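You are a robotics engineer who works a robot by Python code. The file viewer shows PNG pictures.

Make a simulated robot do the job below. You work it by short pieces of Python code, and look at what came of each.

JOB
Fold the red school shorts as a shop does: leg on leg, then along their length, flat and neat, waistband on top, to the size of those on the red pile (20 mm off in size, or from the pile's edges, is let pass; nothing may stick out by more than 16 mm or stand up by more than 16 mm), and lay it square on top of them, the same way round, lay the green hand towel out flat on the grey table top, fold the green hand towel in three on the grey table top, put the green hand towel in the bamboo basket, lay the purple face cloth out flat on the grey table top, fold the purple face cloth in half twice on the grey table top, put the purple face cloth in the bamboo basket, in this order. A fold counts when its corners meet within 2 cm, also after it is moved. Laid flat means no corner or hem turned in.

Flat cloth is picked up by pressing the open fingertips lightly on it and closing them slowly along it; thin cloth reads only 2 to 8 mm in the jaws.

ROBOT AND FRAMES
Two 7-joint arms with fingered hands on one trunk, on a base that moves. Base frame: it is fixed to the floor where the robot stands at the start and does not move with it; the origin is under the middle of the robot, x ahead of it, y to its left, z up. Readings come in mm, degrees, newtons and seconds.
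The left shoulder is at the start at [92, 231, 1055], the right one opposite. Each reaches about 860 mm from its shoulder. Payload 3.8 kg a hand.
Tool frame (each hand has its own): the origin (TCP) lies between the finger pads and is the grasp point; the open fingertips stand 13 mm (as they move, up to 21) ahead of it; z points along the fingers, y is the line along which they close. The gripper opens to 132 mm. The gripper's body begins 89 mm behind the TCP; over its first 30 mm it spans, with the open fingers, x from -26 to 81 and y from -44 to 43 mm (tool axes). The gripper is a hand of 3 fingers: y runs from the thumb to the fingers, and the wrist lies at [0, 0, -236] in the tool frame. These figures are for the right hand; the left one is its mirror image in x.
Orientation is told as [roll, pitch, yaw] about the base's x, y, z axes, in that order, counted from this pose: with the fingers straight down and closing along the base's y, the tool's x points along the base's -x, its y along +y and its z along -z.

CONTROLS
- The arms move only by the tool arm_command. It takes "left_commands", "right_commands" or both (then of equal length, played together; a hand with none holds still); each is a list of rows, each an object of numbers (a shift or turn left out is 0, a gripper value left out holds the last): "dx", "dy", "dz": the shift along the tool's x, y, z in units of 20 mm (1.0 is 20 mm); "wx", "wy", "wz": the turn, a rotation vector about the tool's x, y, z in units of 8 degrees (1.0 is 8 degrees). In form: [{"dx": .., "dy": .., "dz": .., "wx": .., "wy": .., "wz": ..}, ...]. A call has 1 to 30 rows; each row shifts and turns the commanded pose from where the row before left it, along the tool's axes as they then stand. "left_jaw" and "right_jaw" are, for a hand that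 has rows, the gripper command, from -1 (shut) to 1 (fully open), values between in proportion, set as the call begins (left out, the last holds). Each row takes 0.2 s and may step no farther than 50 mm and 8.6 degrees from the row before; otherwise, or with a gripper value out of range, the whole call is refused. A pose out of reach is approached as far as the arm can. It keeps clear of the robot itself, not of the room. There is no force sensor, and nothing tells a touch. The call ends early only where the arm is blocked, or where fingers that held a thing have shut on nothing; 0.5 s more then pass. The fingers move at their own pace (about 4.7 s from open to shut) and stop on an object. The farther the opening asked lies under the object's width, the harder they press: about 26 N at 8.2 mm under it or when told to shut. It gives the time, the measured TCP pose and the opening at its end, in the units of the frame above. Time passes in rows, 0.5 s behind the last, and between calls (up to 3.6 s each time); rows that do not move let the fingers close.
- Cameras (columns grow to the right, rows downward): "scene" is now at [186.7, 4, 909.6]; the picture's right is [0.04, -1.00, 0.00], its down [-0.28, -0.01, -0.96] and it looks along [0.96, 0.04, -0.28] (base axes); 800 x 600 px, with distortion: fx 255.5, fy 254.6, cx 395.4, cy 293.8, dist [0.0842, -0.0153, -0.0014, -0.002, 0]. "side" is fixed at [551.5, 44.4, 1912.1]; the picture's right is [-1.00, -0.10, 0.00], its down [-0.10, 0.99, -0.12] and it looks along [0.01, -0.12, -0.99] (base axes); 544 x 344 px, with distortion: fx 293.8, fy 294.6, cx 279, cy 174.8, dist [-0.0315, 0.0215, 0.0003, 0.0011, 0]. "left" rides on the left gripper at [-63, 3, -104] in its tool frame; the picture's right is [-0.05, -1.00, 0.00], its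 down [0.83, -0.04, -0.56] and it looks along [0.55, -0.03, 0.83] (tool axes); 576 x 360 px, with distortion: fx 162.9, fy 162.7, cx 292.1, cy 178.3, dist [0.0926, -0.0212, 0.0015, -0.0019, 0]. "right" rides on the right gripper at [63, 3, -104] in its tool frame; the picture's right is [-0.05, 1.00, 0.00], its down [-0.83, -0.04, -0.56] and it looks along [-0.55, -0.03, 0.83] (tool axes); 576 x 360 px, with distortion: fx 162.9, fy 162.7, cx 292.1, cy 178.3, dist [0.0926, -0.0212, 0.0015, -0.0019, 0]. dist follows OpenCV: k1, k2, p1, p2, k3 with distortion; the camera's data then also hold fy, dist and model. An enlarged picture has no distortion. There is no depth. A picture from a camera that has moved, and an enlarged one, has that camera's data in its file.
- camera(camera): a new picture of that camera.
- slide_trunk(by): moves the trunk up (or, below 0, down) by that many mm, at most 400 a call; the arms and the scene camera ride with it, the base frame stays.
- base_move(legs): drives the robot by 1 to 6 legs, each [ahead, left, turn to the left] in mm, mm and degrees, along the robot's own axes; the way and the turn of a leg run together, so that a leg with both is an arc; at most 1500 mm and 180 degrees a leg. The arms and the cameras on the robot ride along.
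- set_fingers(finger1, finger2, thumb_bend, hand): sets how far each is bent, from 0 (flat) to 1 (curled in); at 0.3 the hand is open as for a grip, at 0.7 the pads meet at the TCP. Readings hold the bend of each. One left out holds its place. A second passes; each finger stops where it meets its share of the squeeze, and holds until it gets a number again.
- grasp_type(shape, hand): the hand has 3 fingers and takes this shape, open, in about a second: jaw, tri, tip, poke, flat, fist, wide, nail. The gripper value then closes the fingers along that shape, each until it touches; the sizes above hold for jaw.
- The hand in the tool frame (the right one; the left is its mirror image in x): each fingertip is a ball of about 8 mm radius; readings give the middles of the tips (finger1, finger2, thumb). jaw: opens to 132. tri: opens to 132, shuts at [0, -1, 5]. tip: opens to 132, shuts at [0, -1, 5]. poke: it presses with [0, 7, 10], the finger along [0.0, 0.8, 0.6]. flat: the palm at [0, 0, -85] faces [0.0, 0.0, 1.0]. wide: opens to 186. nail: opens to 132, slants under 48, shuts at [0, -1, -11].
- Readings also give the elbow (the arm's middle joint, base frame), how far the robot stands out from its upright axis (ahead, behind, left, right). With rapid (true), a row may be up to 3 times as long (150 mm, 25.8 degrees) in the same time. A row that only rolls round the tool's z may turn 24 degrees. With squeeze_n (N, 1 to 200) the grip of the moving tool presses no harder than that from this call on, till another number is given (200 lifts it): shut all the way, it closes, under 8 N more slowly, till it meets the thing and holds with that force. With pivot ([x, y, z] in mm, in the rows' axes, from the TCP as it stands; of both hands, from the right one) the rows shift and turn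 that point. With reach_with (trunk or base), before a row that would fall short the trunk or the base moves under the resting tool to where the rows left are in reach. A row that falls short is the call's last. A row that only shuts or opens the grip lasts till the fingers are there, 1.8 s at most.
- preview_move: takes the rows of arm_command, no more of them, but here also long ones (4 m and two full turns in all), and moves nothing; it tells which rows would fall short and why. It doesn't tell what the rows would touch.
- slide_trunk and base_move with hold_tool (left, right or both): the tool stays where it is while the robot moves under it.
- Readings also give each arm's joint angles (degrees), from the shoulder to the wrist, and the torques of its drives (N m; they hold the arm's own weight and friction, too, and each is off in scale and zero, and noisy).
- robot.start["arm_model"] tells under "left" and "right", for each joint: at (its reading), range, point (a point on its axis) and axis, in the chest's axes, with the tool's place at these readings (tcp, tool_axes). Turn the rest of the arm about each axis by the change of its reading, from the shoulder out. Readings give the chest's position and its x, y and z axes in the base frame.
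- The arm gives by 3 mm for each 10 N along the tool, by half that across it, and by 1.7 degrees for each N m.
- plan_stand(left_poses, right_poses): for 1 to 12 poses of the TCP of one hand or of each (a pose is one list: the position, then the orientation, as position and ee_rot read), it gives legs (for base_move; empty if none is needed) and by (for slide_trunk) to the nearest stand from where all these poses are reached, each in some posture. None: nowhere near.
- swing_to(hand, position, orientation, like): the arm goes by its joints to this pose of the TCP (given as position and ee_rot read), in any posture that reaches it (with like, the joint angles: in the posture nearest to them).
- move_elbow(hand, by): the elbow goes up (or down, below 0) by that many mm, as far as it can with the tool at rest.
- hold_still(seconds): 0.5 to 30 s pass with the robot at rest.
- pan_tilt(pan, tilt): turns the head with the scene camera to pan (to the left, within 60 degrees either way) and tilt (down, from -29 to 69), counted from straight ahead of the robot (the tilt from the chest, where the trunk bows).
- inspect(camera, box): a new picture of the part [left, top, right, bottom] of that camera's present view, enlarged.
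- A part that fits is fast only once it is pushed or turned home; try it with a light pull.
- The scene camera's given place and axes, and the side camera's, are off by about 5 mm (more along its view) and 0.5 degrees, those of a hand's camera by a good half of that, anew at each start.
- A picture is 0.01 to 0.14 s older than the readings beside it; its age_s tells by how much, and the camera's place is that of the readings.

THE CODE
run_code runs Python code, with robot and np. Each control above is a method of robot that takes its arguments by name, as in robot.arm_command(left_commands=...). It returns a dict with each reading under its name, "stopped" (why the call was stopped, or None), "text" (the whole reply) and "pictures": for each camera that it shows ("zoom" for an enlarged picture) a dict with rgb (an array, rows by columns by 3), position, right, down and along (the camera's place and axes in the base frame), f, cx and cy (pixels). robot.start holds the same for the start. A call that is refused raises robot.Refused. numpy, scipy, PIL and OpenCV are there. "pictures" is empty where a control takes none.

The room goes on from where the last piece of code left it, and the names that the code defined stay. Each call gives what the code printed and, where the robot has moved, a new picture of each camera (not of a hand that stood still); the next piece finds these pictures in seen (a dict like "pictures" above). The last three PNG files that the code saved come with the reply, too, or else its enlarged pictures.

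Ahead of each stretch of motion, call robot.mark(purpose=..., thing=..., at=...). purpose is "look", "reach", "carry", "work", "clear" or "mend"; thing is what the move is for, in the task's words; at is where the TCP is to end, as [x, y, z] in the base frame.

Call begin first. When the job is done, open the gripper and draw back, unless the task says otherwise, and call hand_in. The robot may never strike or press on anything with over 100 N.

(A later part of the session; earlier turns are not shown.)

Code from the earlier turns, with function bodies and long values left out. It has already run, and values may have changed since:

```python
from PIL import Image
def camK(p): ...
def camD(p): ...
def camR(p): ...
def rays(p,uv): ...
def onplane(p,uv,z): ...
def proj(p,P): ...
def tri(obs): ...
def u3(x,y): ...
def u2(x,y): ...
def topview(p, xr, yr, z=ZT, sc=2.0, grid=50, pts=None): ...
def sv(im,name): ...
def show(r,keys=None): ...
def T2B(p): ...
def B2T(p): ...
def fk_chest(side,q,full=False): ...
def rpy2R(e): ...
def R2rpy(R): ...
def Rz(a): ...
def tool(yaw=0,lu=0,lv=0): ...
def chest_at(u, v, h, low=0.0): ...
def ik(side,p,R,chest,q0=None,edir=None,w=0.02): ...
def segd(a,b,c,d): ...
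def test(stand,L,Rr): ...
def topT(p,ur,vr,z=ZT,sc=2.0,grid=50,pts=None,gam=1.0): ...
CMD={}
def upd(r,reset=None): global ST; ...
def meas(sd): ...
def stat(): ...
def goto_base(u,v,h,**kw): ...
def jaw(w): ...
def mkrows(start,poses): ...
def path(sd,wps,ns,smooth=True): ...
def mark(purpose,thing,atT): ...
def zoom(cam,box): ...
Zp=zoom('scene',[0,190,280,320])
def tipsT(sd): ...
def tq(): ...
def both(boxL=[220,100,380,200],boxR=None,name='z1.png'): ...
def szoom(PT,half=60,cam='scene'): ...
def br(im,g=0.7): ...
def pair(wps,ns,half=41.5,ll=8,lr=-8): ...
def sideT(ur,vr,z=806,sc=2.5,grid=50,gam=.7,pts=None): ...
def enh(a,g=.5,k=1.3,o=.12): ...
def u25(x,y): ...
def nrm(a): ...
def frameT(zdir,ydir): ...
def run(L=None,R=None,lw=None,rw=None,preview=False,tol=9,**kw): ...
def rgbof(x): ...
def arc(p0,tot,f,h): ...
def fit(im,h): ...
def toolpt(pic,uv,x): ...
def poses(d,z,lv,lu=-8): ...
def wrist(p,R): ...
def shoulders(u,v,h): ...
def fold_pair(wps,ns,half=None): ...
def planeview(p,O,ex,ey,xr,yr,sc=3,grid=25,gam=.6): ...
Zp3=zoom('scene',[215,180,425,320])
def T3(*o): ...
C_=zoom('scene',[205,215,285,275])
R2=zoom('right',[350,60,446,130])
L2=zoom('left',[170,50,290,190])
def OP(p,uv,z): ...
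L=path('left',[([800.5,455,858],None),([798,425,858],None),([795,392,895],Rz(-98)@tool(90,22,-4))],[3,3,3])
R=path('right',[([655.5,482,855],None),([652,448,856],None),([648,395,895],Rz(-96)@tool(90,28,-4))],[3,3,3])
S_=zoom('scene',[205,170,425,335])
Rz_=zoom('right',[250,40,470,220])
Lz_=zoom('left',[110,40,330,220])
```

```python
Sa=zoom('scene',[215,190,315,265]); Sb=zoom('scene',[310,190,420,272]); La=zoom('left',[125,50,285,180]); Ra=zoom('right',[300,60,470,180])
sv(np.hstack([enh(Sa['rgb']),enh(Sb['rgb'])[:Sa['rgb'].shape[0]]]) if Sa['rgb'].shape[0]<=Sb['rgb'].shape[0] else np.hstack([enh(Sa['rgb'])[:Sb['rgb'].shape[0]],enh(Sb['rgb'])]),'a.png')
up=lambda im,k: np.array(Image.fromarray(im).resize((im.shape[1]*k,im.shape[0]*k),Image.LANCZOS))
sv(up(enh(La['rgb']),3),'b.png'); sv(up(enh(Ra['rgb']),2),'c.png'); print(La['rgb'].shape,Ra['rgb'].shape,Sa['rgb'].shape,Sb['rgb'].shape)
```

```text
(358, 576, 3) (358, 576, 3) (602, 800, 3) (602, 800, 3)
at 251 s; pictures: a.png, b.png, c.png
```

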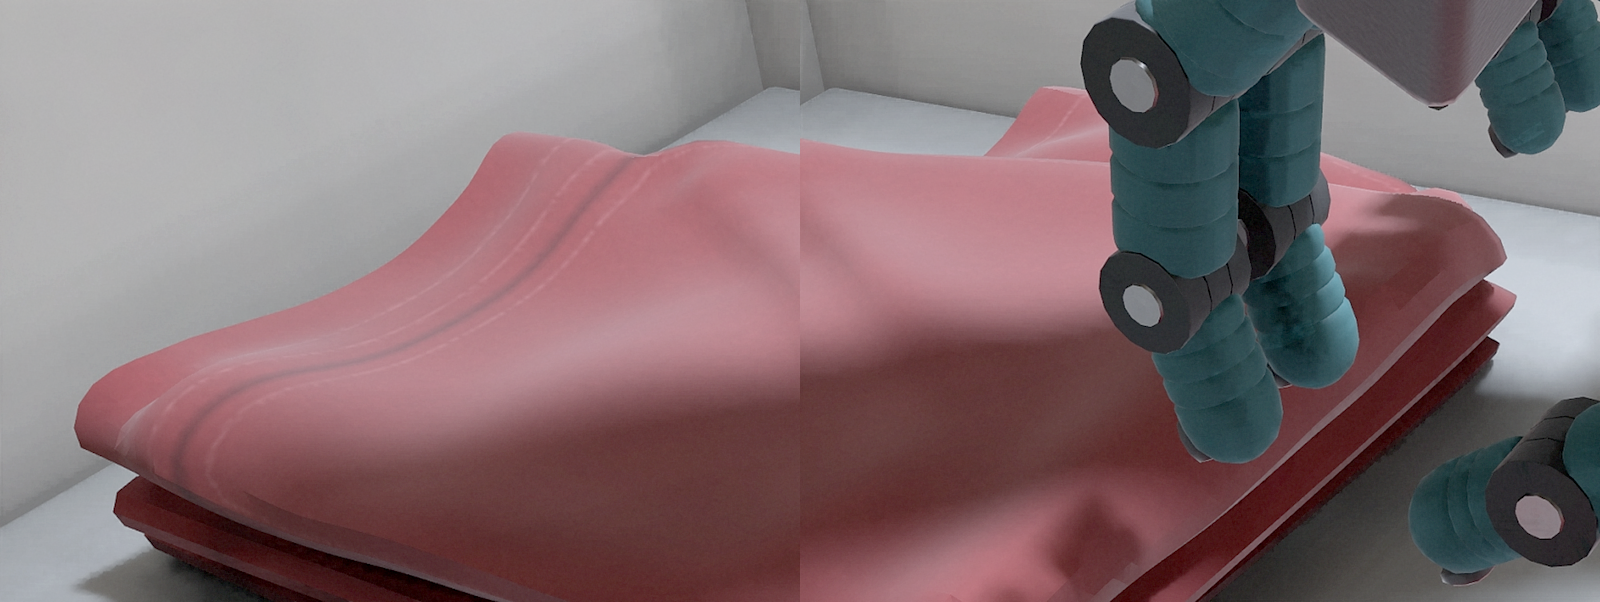

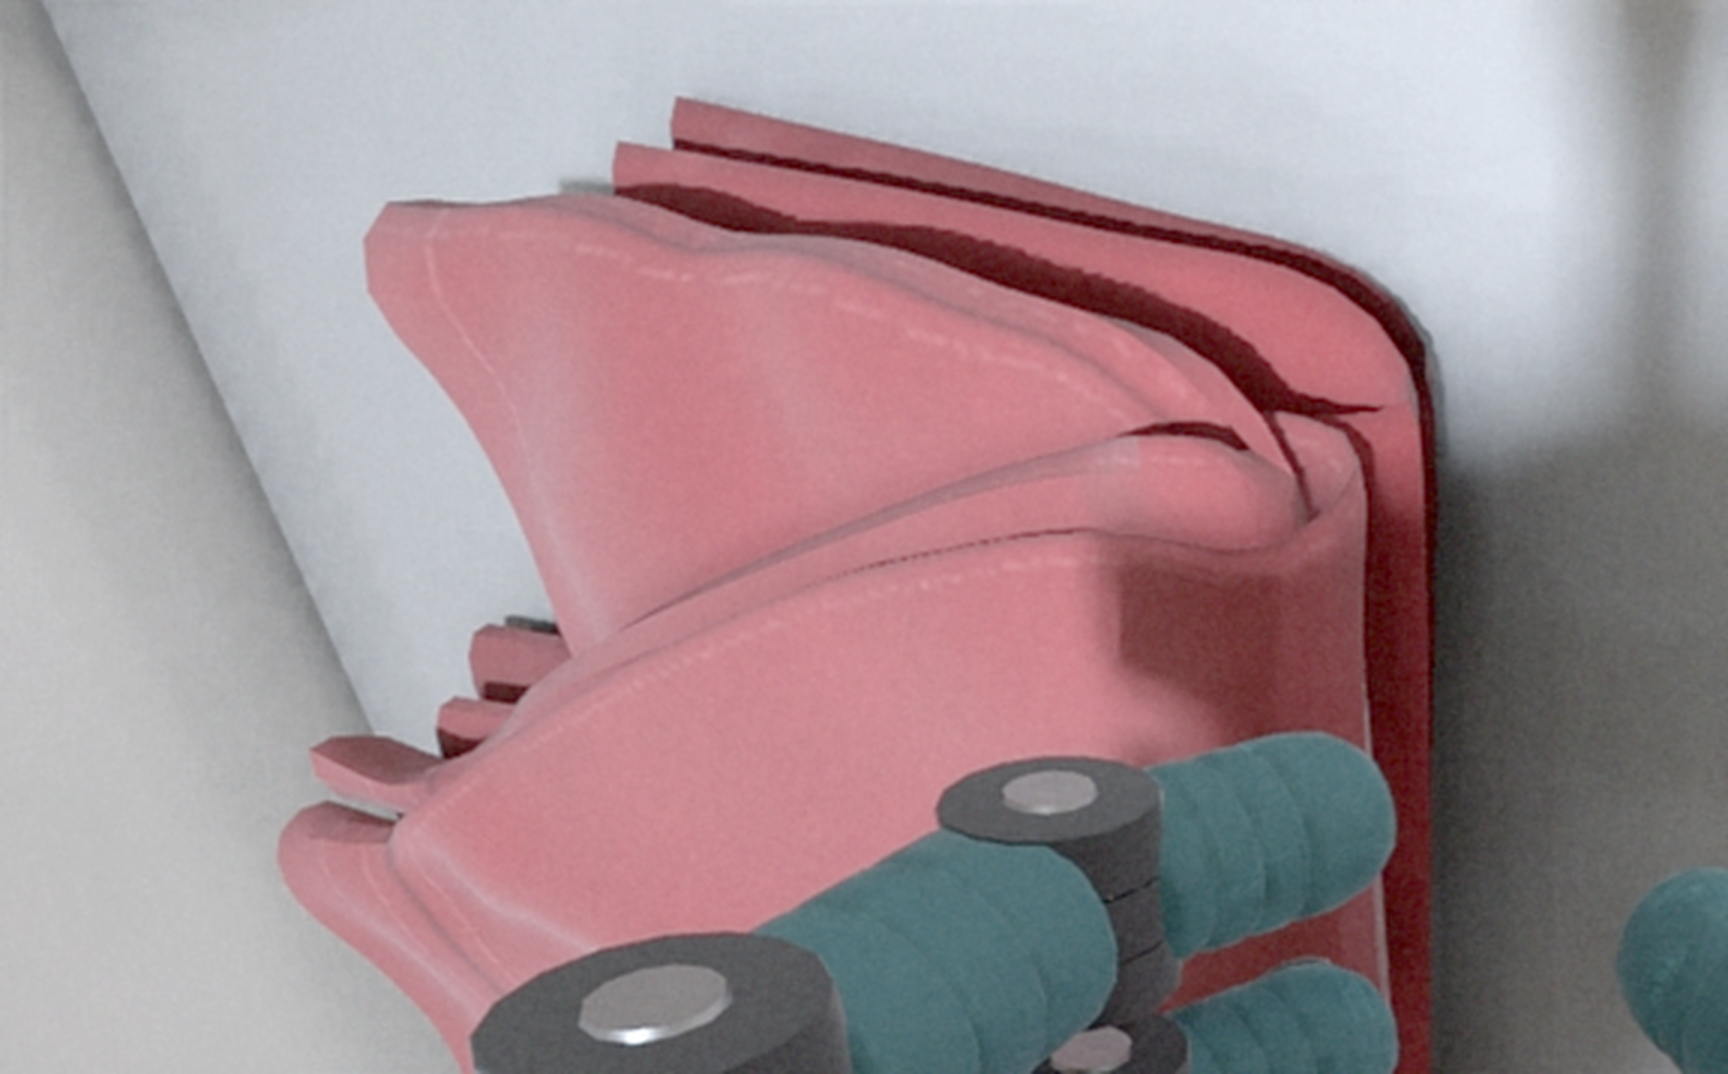

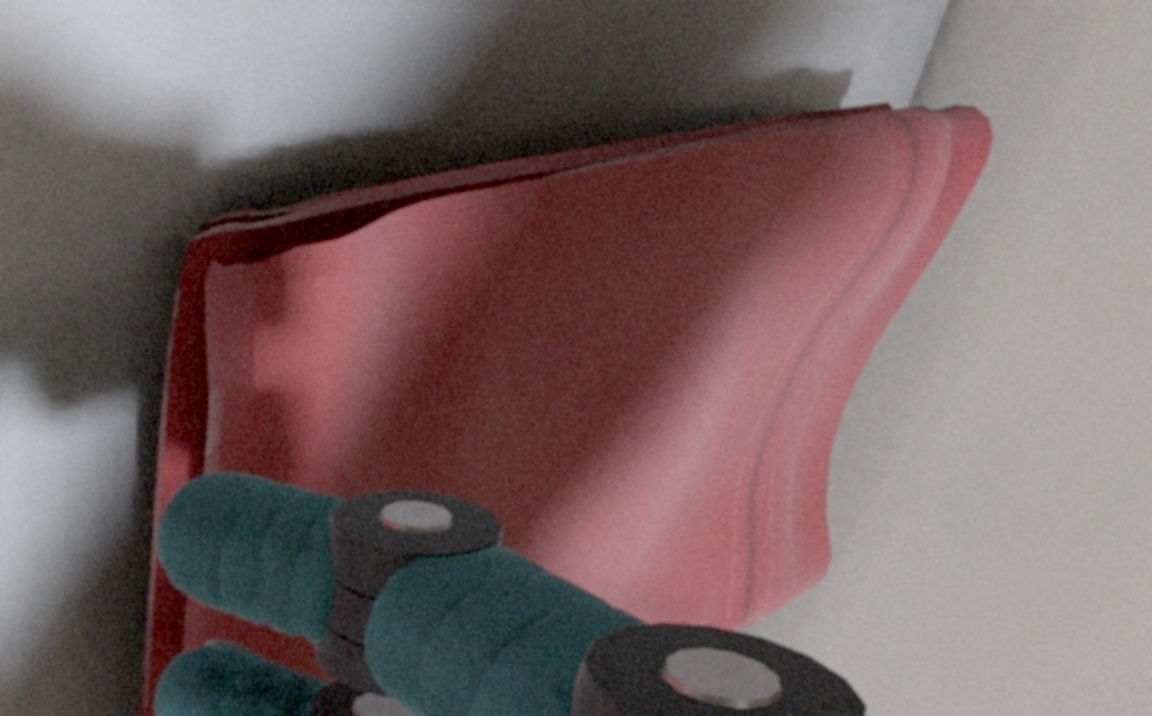

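```python
f3=lambda x,y:(x/3,y/3); f2=lambda x,y:(x/2,y/2)
print('pile hem top',T3((Zp3,(482,157)),(La,f3(618,145))))
print('pile hem low',T3((Zp3,(518,157)),(La,f3(677,100))))
print('pile waist far',T3((Zp3,(283,181)),(La,f3(440,715))))
print('pile fold far',T3((Sb,(716,298)),(La,f3(1415,390))))
print('my hem',T3((Sb,(243,88)),(La,f3(366,245))))
print('my waist far',T3((Sa,(503,136)),(La,f3(279,855))))
print('my fold far',T3((Sb,(706,258)),(La,f3(1362,455))))
print('my roll top far',T3((Sb,(640,190)),(La,f3(1230,550))))
print('pile fold near',T3((S_,(474,442)),(Ra,f2(192,240))))
print('my fold near',T3((S_,(482,417)),(Ra,f2(212,265))))
print('my near bump',T3((S_,(428,380)),(Ra,f2(385,213))))
print('pile waist near',T3((Sa,(115,512)),(Ra,f2(890,106))))
print('my waist near',T3((Sa,(77,440)),(Ra,f2(975,108))))
```

```text
pile hem top (array([886., 601., 802.]), [7.2, 7.2])
pile hem low (array([890., 580., 804.]), [6.2, 6.2])
pile waist far (array([795., 667., 820.]), [0.5, 0.5])
pile fold far (array([843., 438., 819.]), [1.4, 1.4])
my hem (array([870., 592., 843.]), [1.2, 1.2])
my waist far (array([777., 670., 853.]), [0.9, 0.9])
my fold far (array([836., 439., 833.]), [1.4, 1.4])
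my roll top far (array([827., 451., 851.]), [1.3, 1.3])
pile fold near (array([631., 463., 824.]), [3.3, 3.3])
my fold near (array([632., 458., 837.]), [3.3, 3.3])
my near bump (array([622., 471., 859.]), [5.8, 5.8])
pile waist near (array([647., 664., 830.]), [4.4, 4.4])
my waist near (array([644., 661., 848.]), [4.9, 4.9])
at 251 s; pictures: none, as the robot has not moved
```

```python
mark('work','red school shorts',[773,659,844])
L=path('left',[([790,470,900],tool(-6,-3,-16)),([776,630,900],None),([773,659,872],tool(-6,-2,-14)),([772,659,844],None),([772,659,844],None)],[2,4,2,2,1])
R=path('right',[([650,430,900],tool(-6,-2,-18)),([651,468,895],tool(-6,-1,-8)),([652,476,876],tool(-6,0,-3)),([652,476,849],None),([652,476,849],None)],[2,4,2,2,1])
run(L,R,lw=2,rw=2); stat()
sv(br(zoom('scene',[205,170,425,335])['rgb']),'b.png'); both([190,60,400,200],name='a.png')
```

```text
left T [772.7 660.2 845.7] rpyT [14.3 -0.7 -6.1] w 0.0 err [0.7 1.2 1.7] elbow [ 488.  657. 1178.] q [ 90.  47. -96.  58. -90.  71. -74.]
right T [652.4 476.7 851.2] rpyT [ 3.3  0.5 -6.1] w 0.0 err [0.4 0.7 2.2] elbow [ 552.  216. 1222.] q [ 115.   -2. -118.   53.  133.  -56.  -12.]
robot T [229.  240.6] 9.9 chest z 1177.4 t 253.9 stopped None
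at 256 s; pictures: scene, right, left, side, b.png, a.png
```

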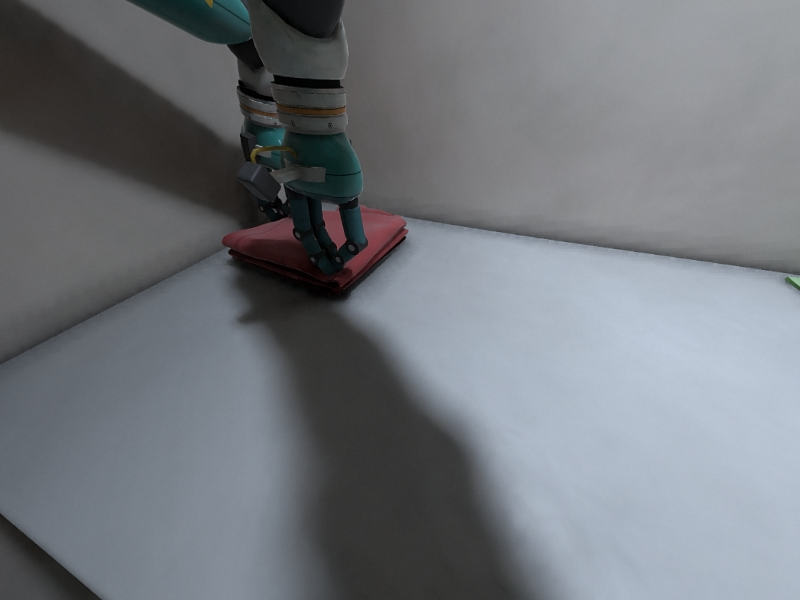

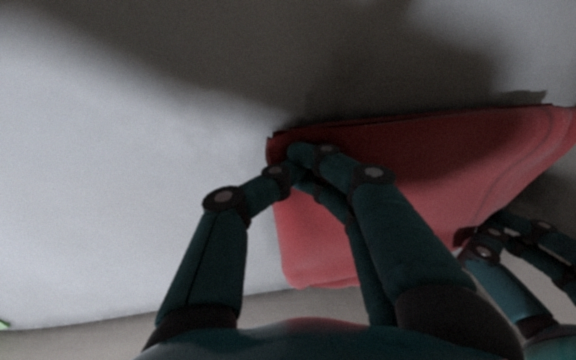

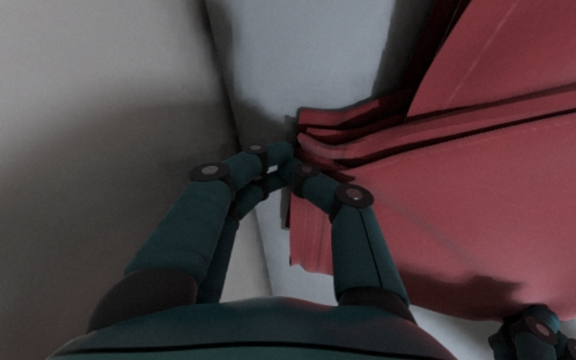

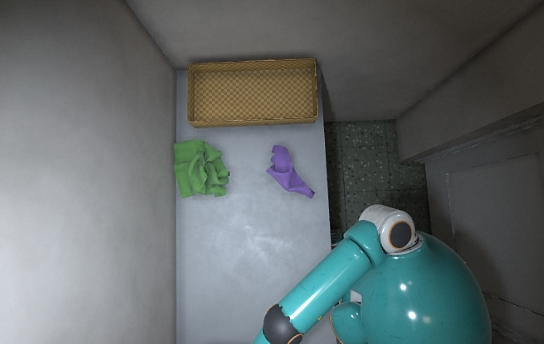

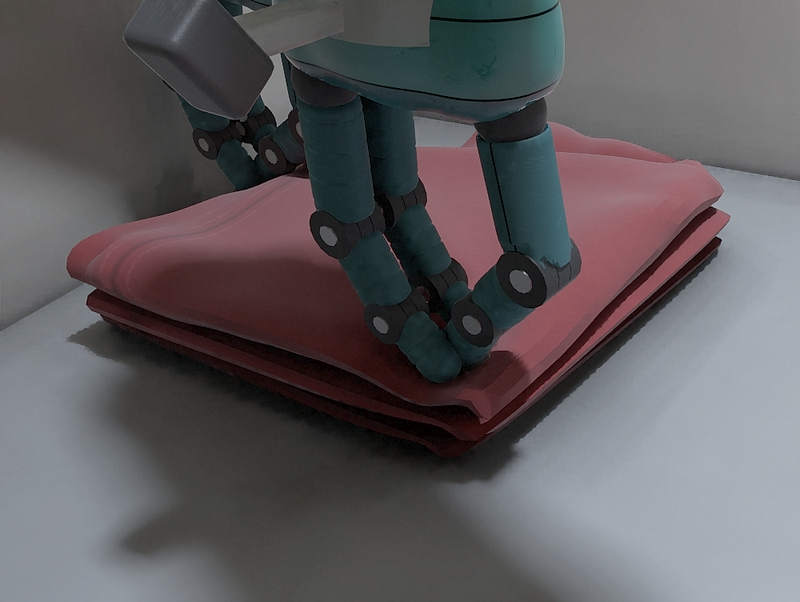

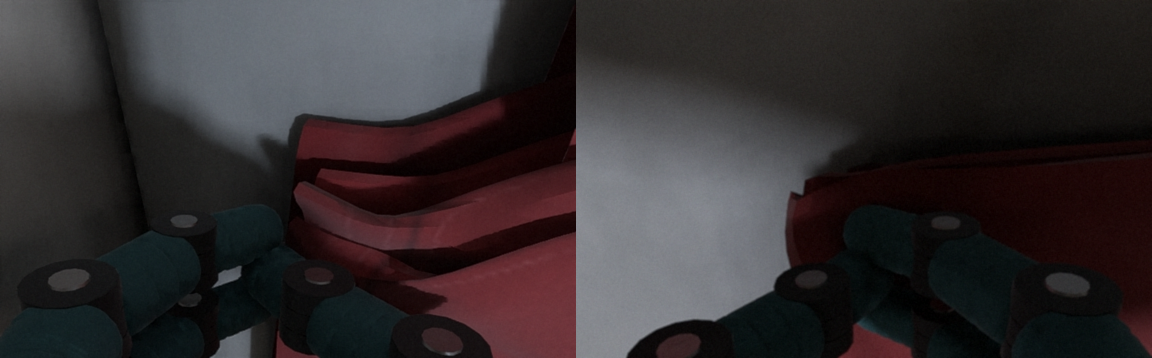

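```python
mark('work','red school shorts',[818,456,851])
L=path('left',[([774,650,880],None),([812,490,888],tool(-6,-3,-6)),([818,456,876],tool(-6,-3,-3)),([818,456,851],None),([818,456,851],None)],[1,5,2,2,1])
R=path('right',[([652,476,874],None),([690,471,884],tool(-6,-2,-3)),([700,469,876],None),([700,469,850],None),([700,469,850],None)],[1,5,2,2,1])
run(L,R); stat()
L=path('left',[([818,456,874],None),([795,458,880],None),([772,460,874],None),([770,460,851],None),([770,460,851],None)],[1,1,1,2,1])
R=path('right',[([700,469,874],None),([668,452,892],None),([640,425,905],tool(-6,-4,-10)),([615,390,915],tool(-6,-6,-18)),([610,383,917],None)],[1,1,1,2,1])
run(L,R); stat()
sv(br(zoom('scene',[205,170,425,335])['rgb']),'b.png'); both([110,20,470,245],name='a.png')
```

```text
left_commands 11 rows, max step 40 mm 1.6 deg
right_commands 11 rows, max step 25 mm 0.4 deg
left hand would fall short: row 6, 7 (row 6: the arm would meet the other arm; short by 22.0 mm and 1.0 degrees; the last pose is in reach with the trunk moved by -50.0 mm; with reach_with the robot looks for a place from which the rows are in reach)
right hand would fall short: row 6 (row 6: the arm would meet the other arm; short by 7.0 mm and 0.0 degrees; another posture of the arm reaches the last pose; with reach_with the robot looks for a place from which the rows are in reach)
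left fingertips at the last pose, as now bent (base frame): [[759.0, 569.0, 847.0], [735.0, 568.0, 846.0], [747.0, 563.0, 849.0]]
right fingertips at the last pose, as now bent (base frame): [[617.0, 562.0, 845.0], [641.0, 563.0, 847.0], [629.0, 558.0, 848.0]]

Traceback (most recent call last):
  File "code110", line 4, in <module>
    run(L,R); stat()
    ~~~^^^^^
  File "code58", line 9, in run
    print(b.getvalue()); raise RuntimeError('out of reach')
                         ^^^^^^^^^^^^^^^^^^^^^^^^^^^^^^^^^^
RuntimeError: out of reach
at 257 s; pictures: scene, side
```

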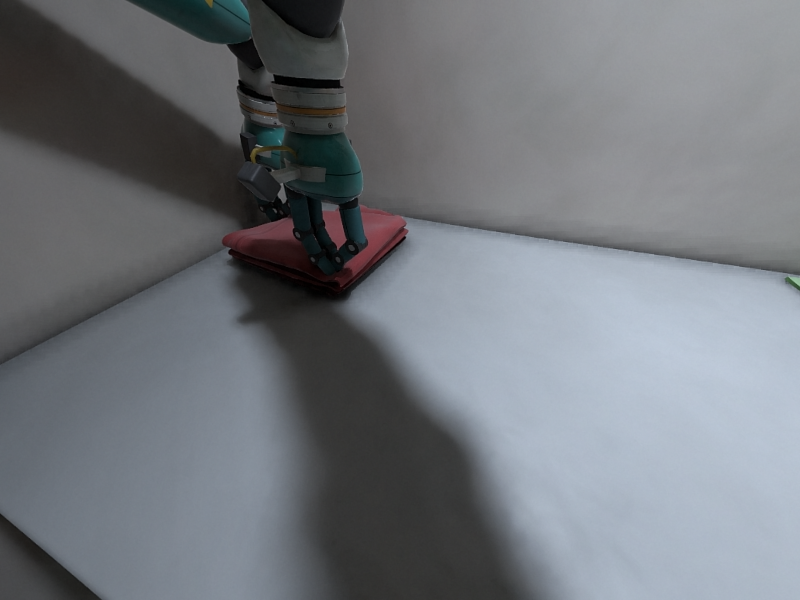

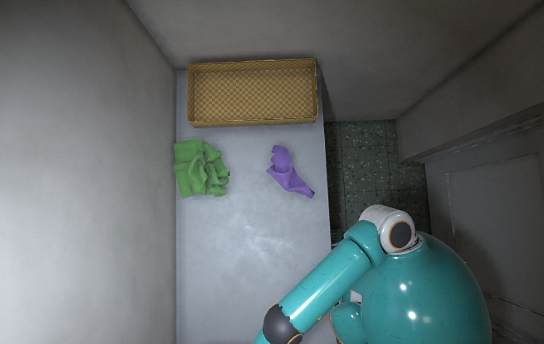

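```python
mark('work','red school shorts',[703,469,850])
L=path('left',[([774,650,880],None),([796,570,895],tool(-6,-3,-6)),([812,500,890],tool(-6,-3,0)),([818,456,876],tool(-6,-3,-3)),([818,456,851],None),([818,456,851],None),([818,456,874],None),([793,458,880],None),([766,461,874],None),([764,461,851],None),([764,461,851],None)],[1,5,3,2,2,1,1,1,1,2,1])
R=path('right',[([652,476,874],None),([685,471,880],tool(-6,-2,-8)),([703,469,874],tool(-6,-2,-10)),([703,469,850],None),([703,469,850],None),([703,467,876],None),([660,410,905],tool(-6,-4,-18)),([610,340,925],tool(-6,-6,-22)),([600,330,925],None)],[1,1,1,2,1,1,3,3,7])
run(L,R); stat()
sv(br(zoom('scene',[205,170,425,335])['rgb']),'b.png'); both([110,20,470,245],name='a.png')
```

```text
left T [765.2 461.8 855.5] rpyT [ 3.2 -2.7 -5.8] w 0.0 err [1.2 0.8 4.5] elbow [ 516.  606. 1186.] q [ 94.  38. -94.  69. -86.  70. -55.]
right T [599.8 329.  925.3] rpyT [22.3 -3.4 -7. ] w 0.0 err [-0.2 -1.   0.3] elbow [ 523.  121. 1411.] q [ 144.   22. -142.  119.  122.    1.    8.]
robot T [229.  240.6] 9.9 chest z 1177.6 t 262.0 stopped None
at 262 s; pictures: scene, right, left, side, b.png, a.png
```

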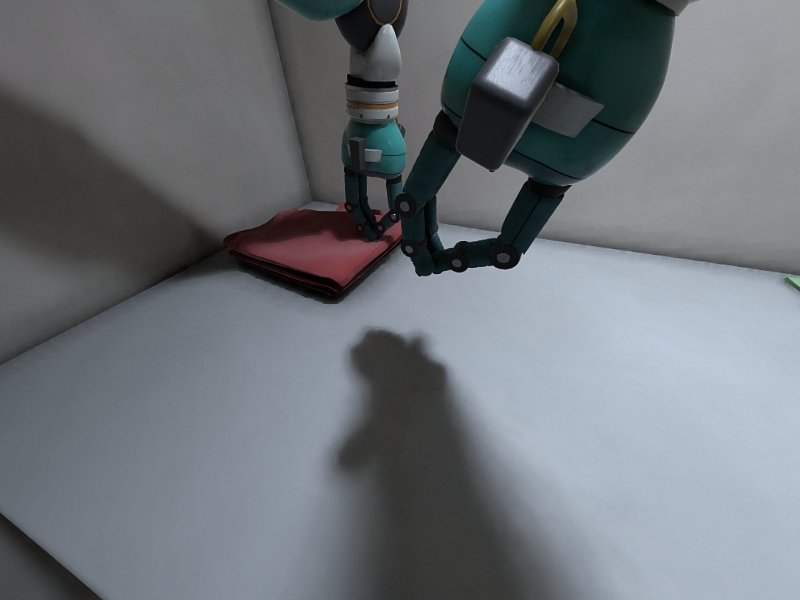

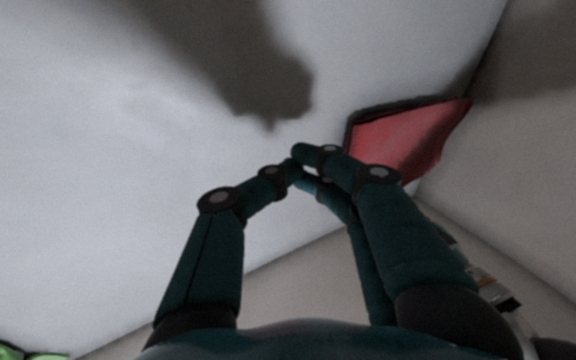

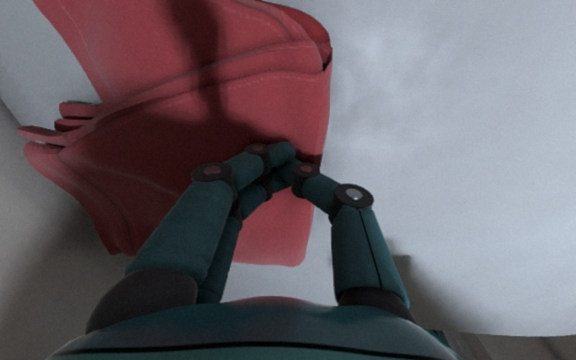

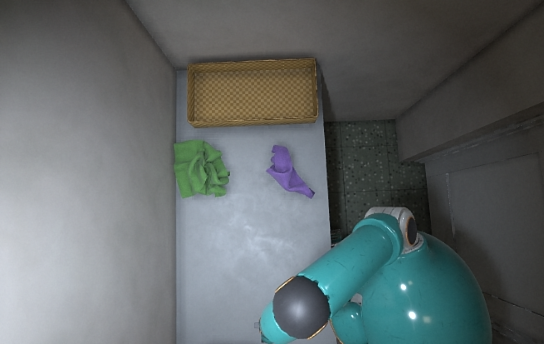

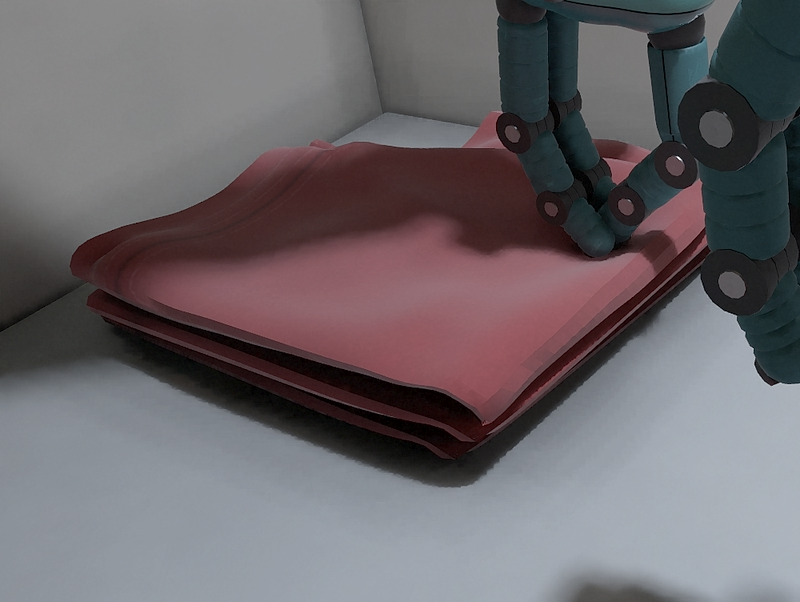

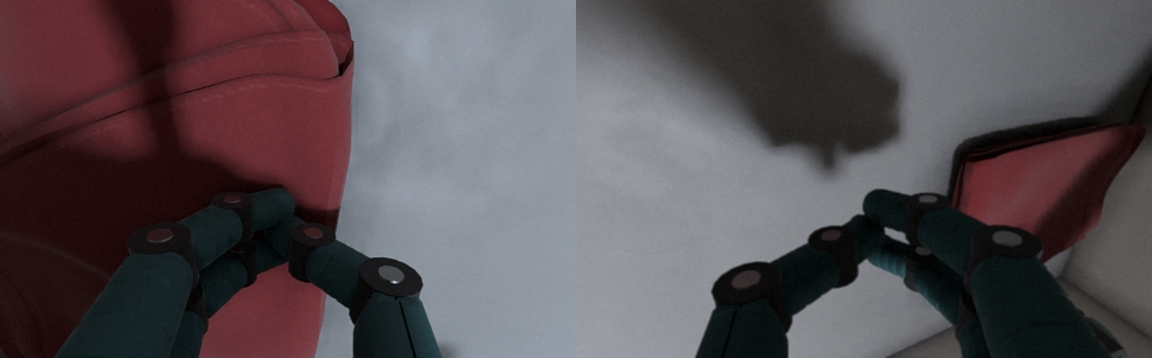

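```python
La0=zoom('left',[0,0,360,280])
mark('clear','red school shorts',[720,455,985])
L=path('left',[([764,461,885],None),([720,455,985],tool(-6,-4,-8))],[2,4])
run(L,None,lw=40); stat()
La1=zoom('left',[90,20,340,240]); Sa1=zoom('scene',[205,170,425,335])
sv(up(enh(La1['rgb']),2),'a.png'); sv(br(Sa1['rgb']),'b.png')
sv(topT(La1,(600,920),(400,720),z=836,sc=3,grid=20,gam=.6),'c.png')
```

```text
left T [721.  455.9 984.7] rpyT [ 8.5 -3.2 -6.3] w 39.7 err [ 1.   0.9 -0.3] elbow [ 495.  630. 1270.] q [107.  47. -91.  88. -83.  82. -44.]
right T [600.7 329.3 925.6] rpyT [22.3 -3.4 -7. ] w 0.0 err [ 0.7 -0.7  0.6] elbow [ 523.  120. 1412.] q [ 144.   22. -142.  119.  122.    1.    9.]
robot T [229.  240.5] 9.9 chest z 1177.3 t 263.8 stopped None
at 264 s; pictures: scene, left, side, a.png, b.png, c.png
```

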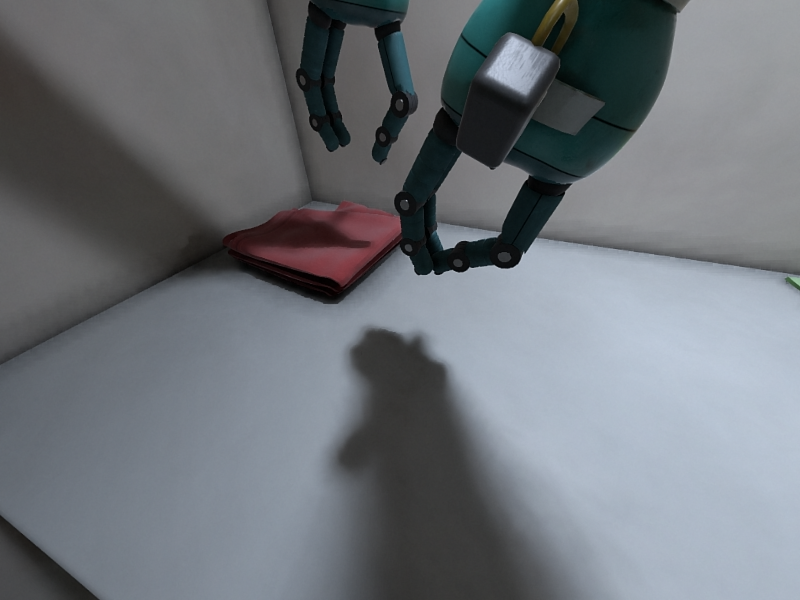

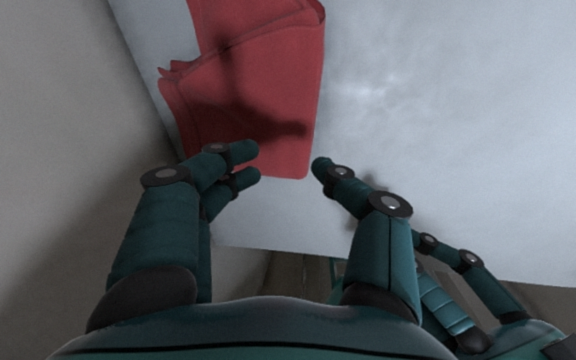

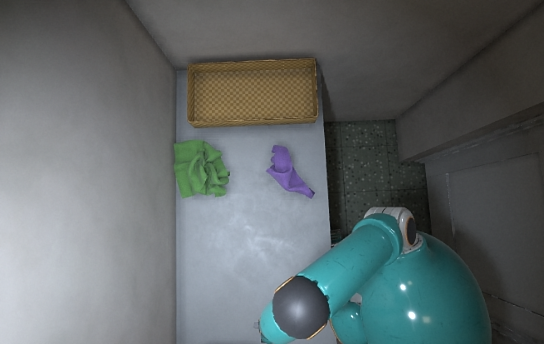

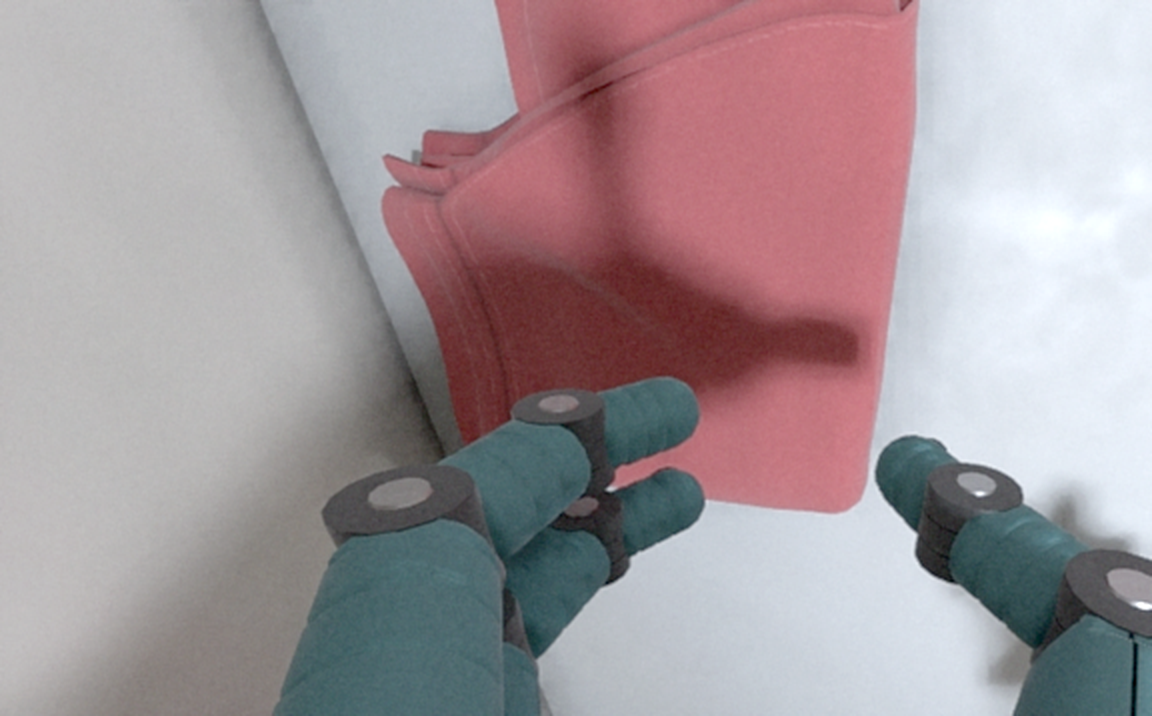

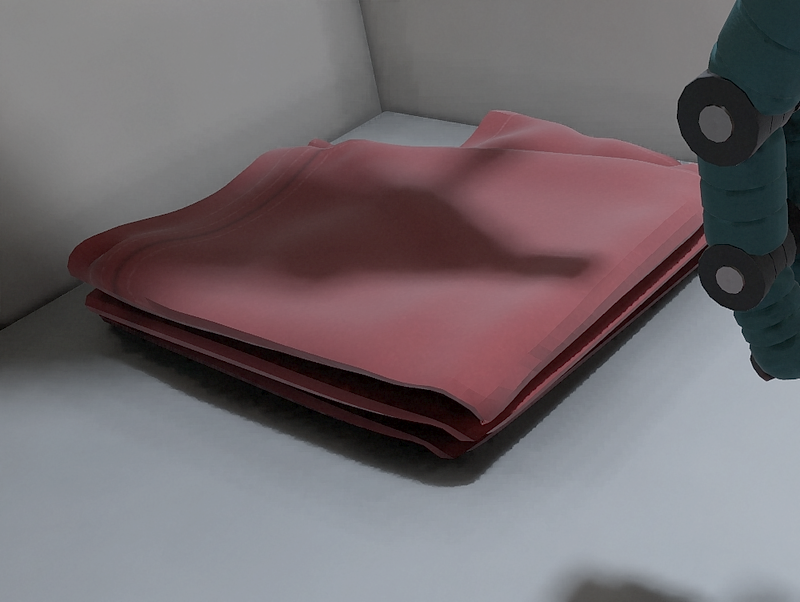

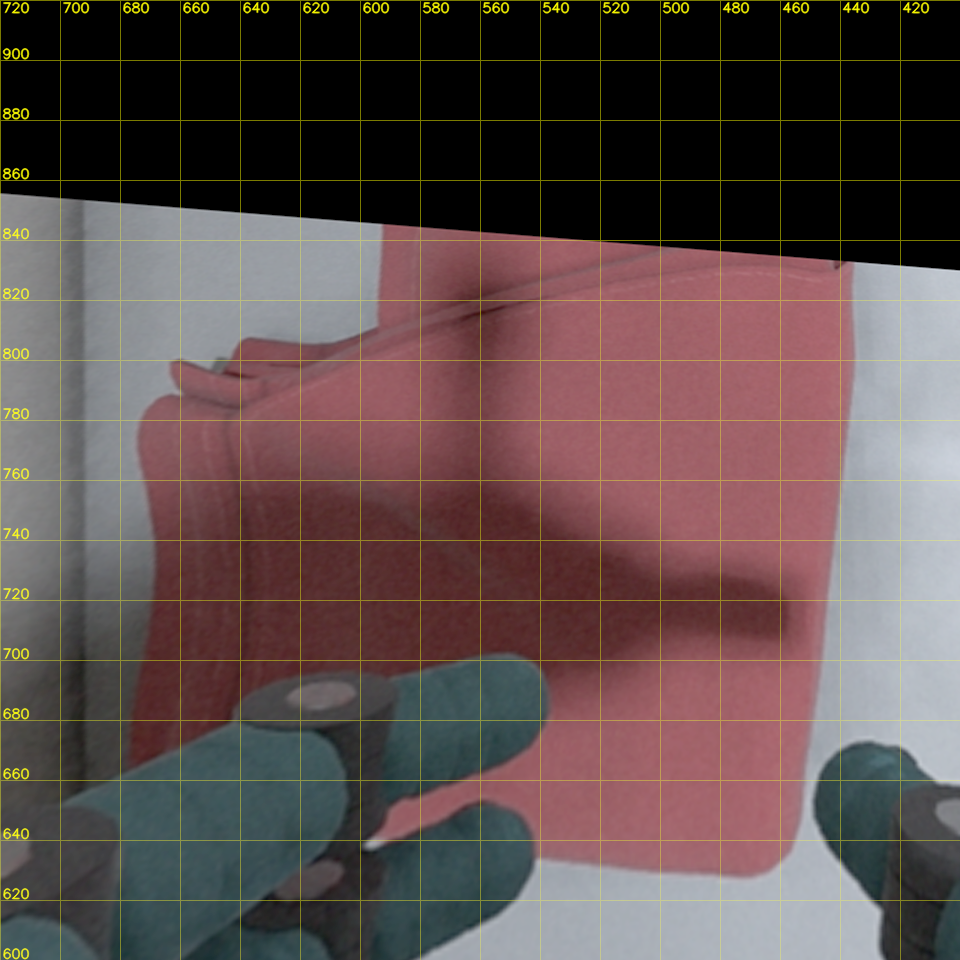

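```python
sv(up(enh(La0['rgb']),3),'a.png'); print(La0['rgb'].shape)
Lb=zoom('left',[140,45,220,115]); sv(up(enh(Lb['rgb']),2),'b.png')
Sb1=zoom('scene',[255,192,365,242]); sv(enh(Sb1['rgb']),'c.png')
```

```text
(358, 576, 3)
at 264 s; pictures: a.png, b.png, c.png
```

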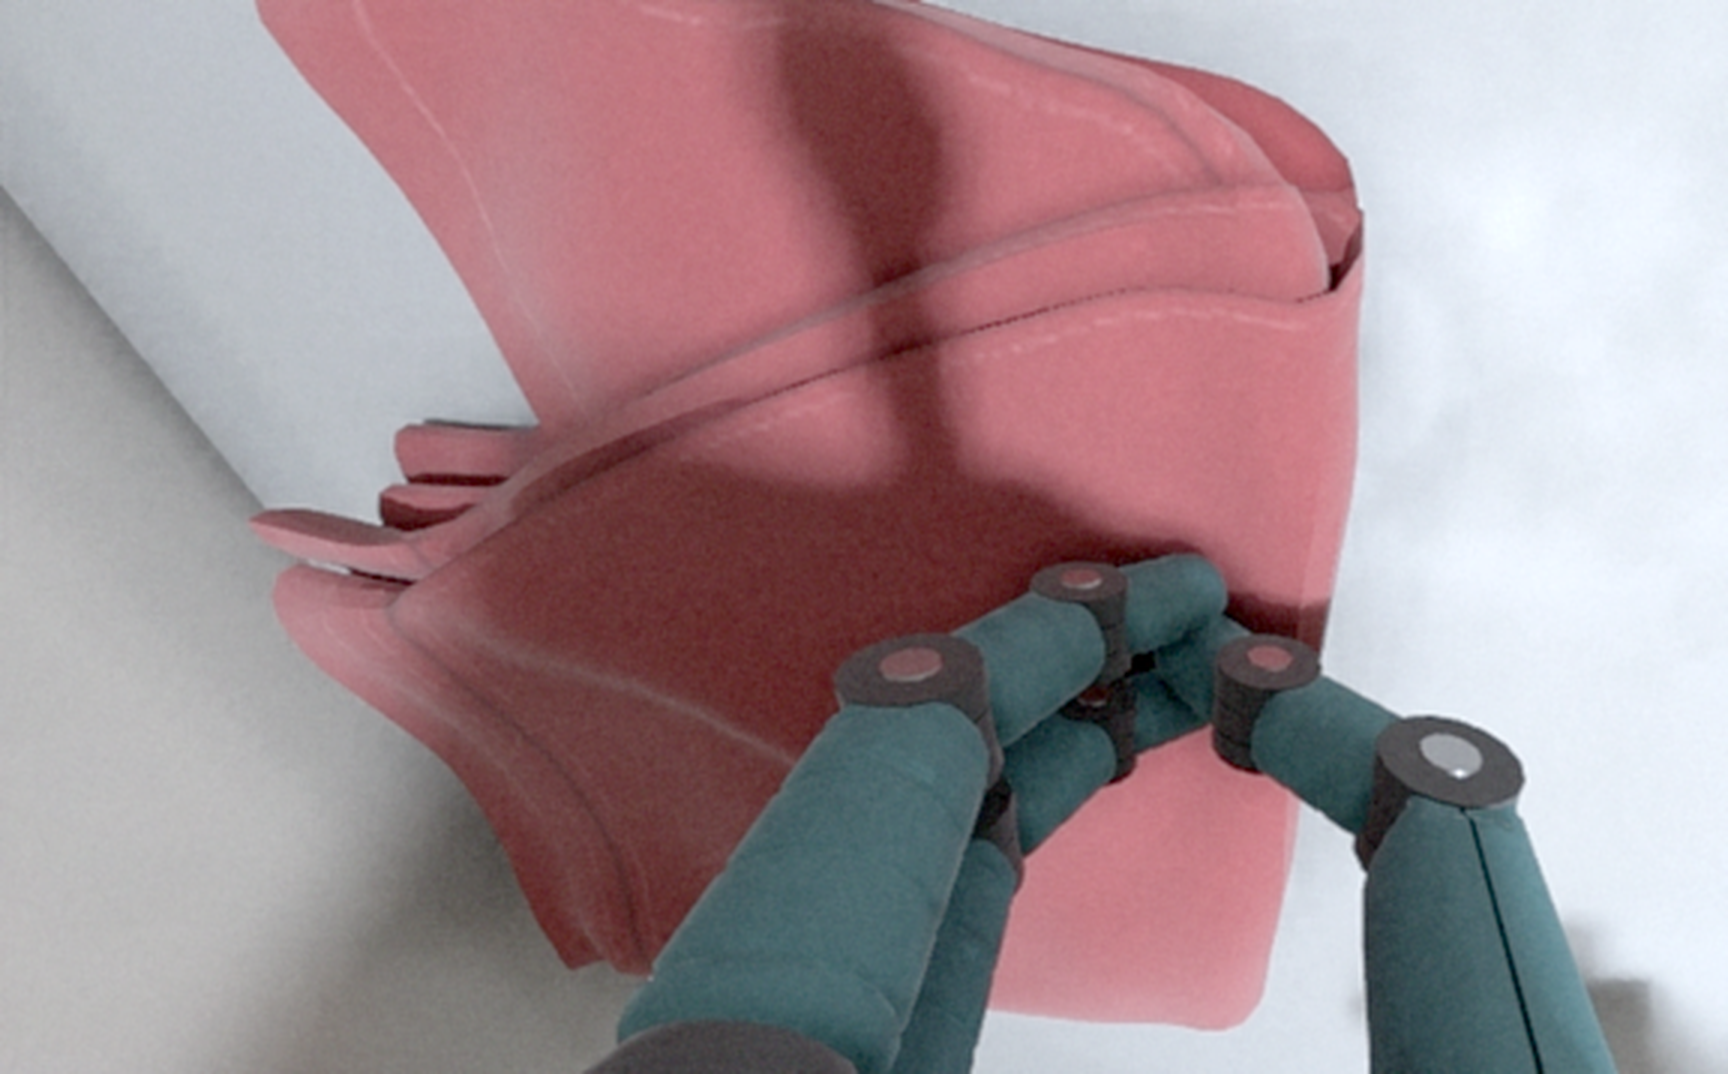

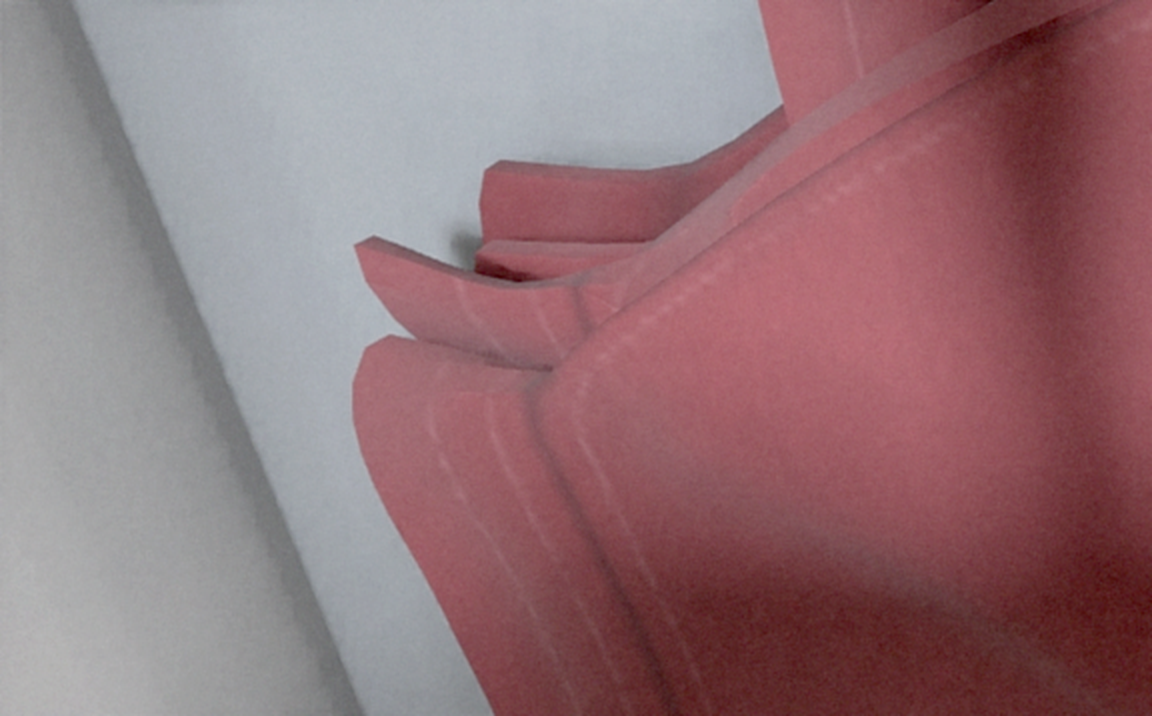

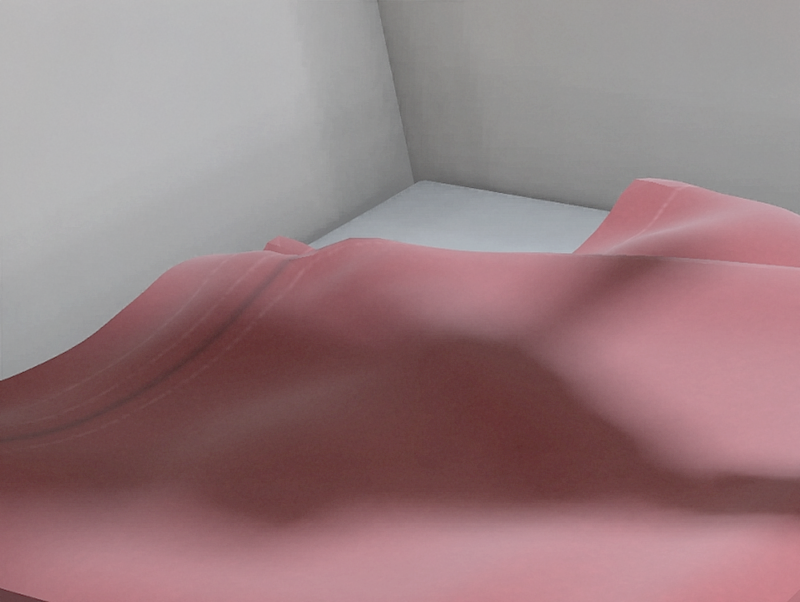

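```python
print('pile low waist',T3((La0,f3(408,426)),(Lb,f2(498,161))))
print('pile top waist',T3((La0,f3(381,495)),(Lb,f2(478,254))))
print('my lower tip',T3((La0,f3(248,522)),(Lb,f2(355,246))),T3((Sb1,(270,239)),(Lb,f2(355,246))))
print('my top tip',T3((La0,f3(276,582)),(Lb,f2(364,350))))
print('seam corner',T3((La0,f3(391,612)),(Lb,f2(533,405))))
print('stitch corner',T3((La0,f3(420,612)),(Lb,f2(575,410))))
print('fold far',T3((La0,f3(1331,292)),(La1,f2(899,12))))
print('fold near',T3((La0,f3(1245,1022)),(La1,f2(853,508))))
```

```text
pile low waist (array([810., 657., 810.]), [0.3, 0.3])
pile top waist (array([798., 652., 827.]), [0.3, 0.3])
my lower tip (array([798., 651., 850.]), [0.2, 0.2]) (array([798., 659., 842.]), [0.9, 0.9])
my top tip (array([786., 654., 851.]), [0.4, 0.4])
seam corner (array([779., 631., 852.]), [0.2, 0.2])
stitch corner (array([778., 626., 851.]), [0.3, 0.3])
fold far (array([826., 442., 854.]), [0.5, 0.5])
fold near (array([637., 459., 847.]), [0.0, 0.0])
at 264 s; pictures: none, as the robot has not moved
```

```python
im=sideT((340,960),(-640,440),z=803,sc=1.3,grid=50); sv(im,'a.png')
Gs=zoom('side',[165,130,245,205]); sv(up(enh(Gs['rgb']),2),'b.png')
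sv(enh(topT(Gs,(720,960),(-350,-60),z=815,sc=4,grid=20)),'c.png')
```

```text
at 264 s; pictures: a.png, b.png, c.png
```

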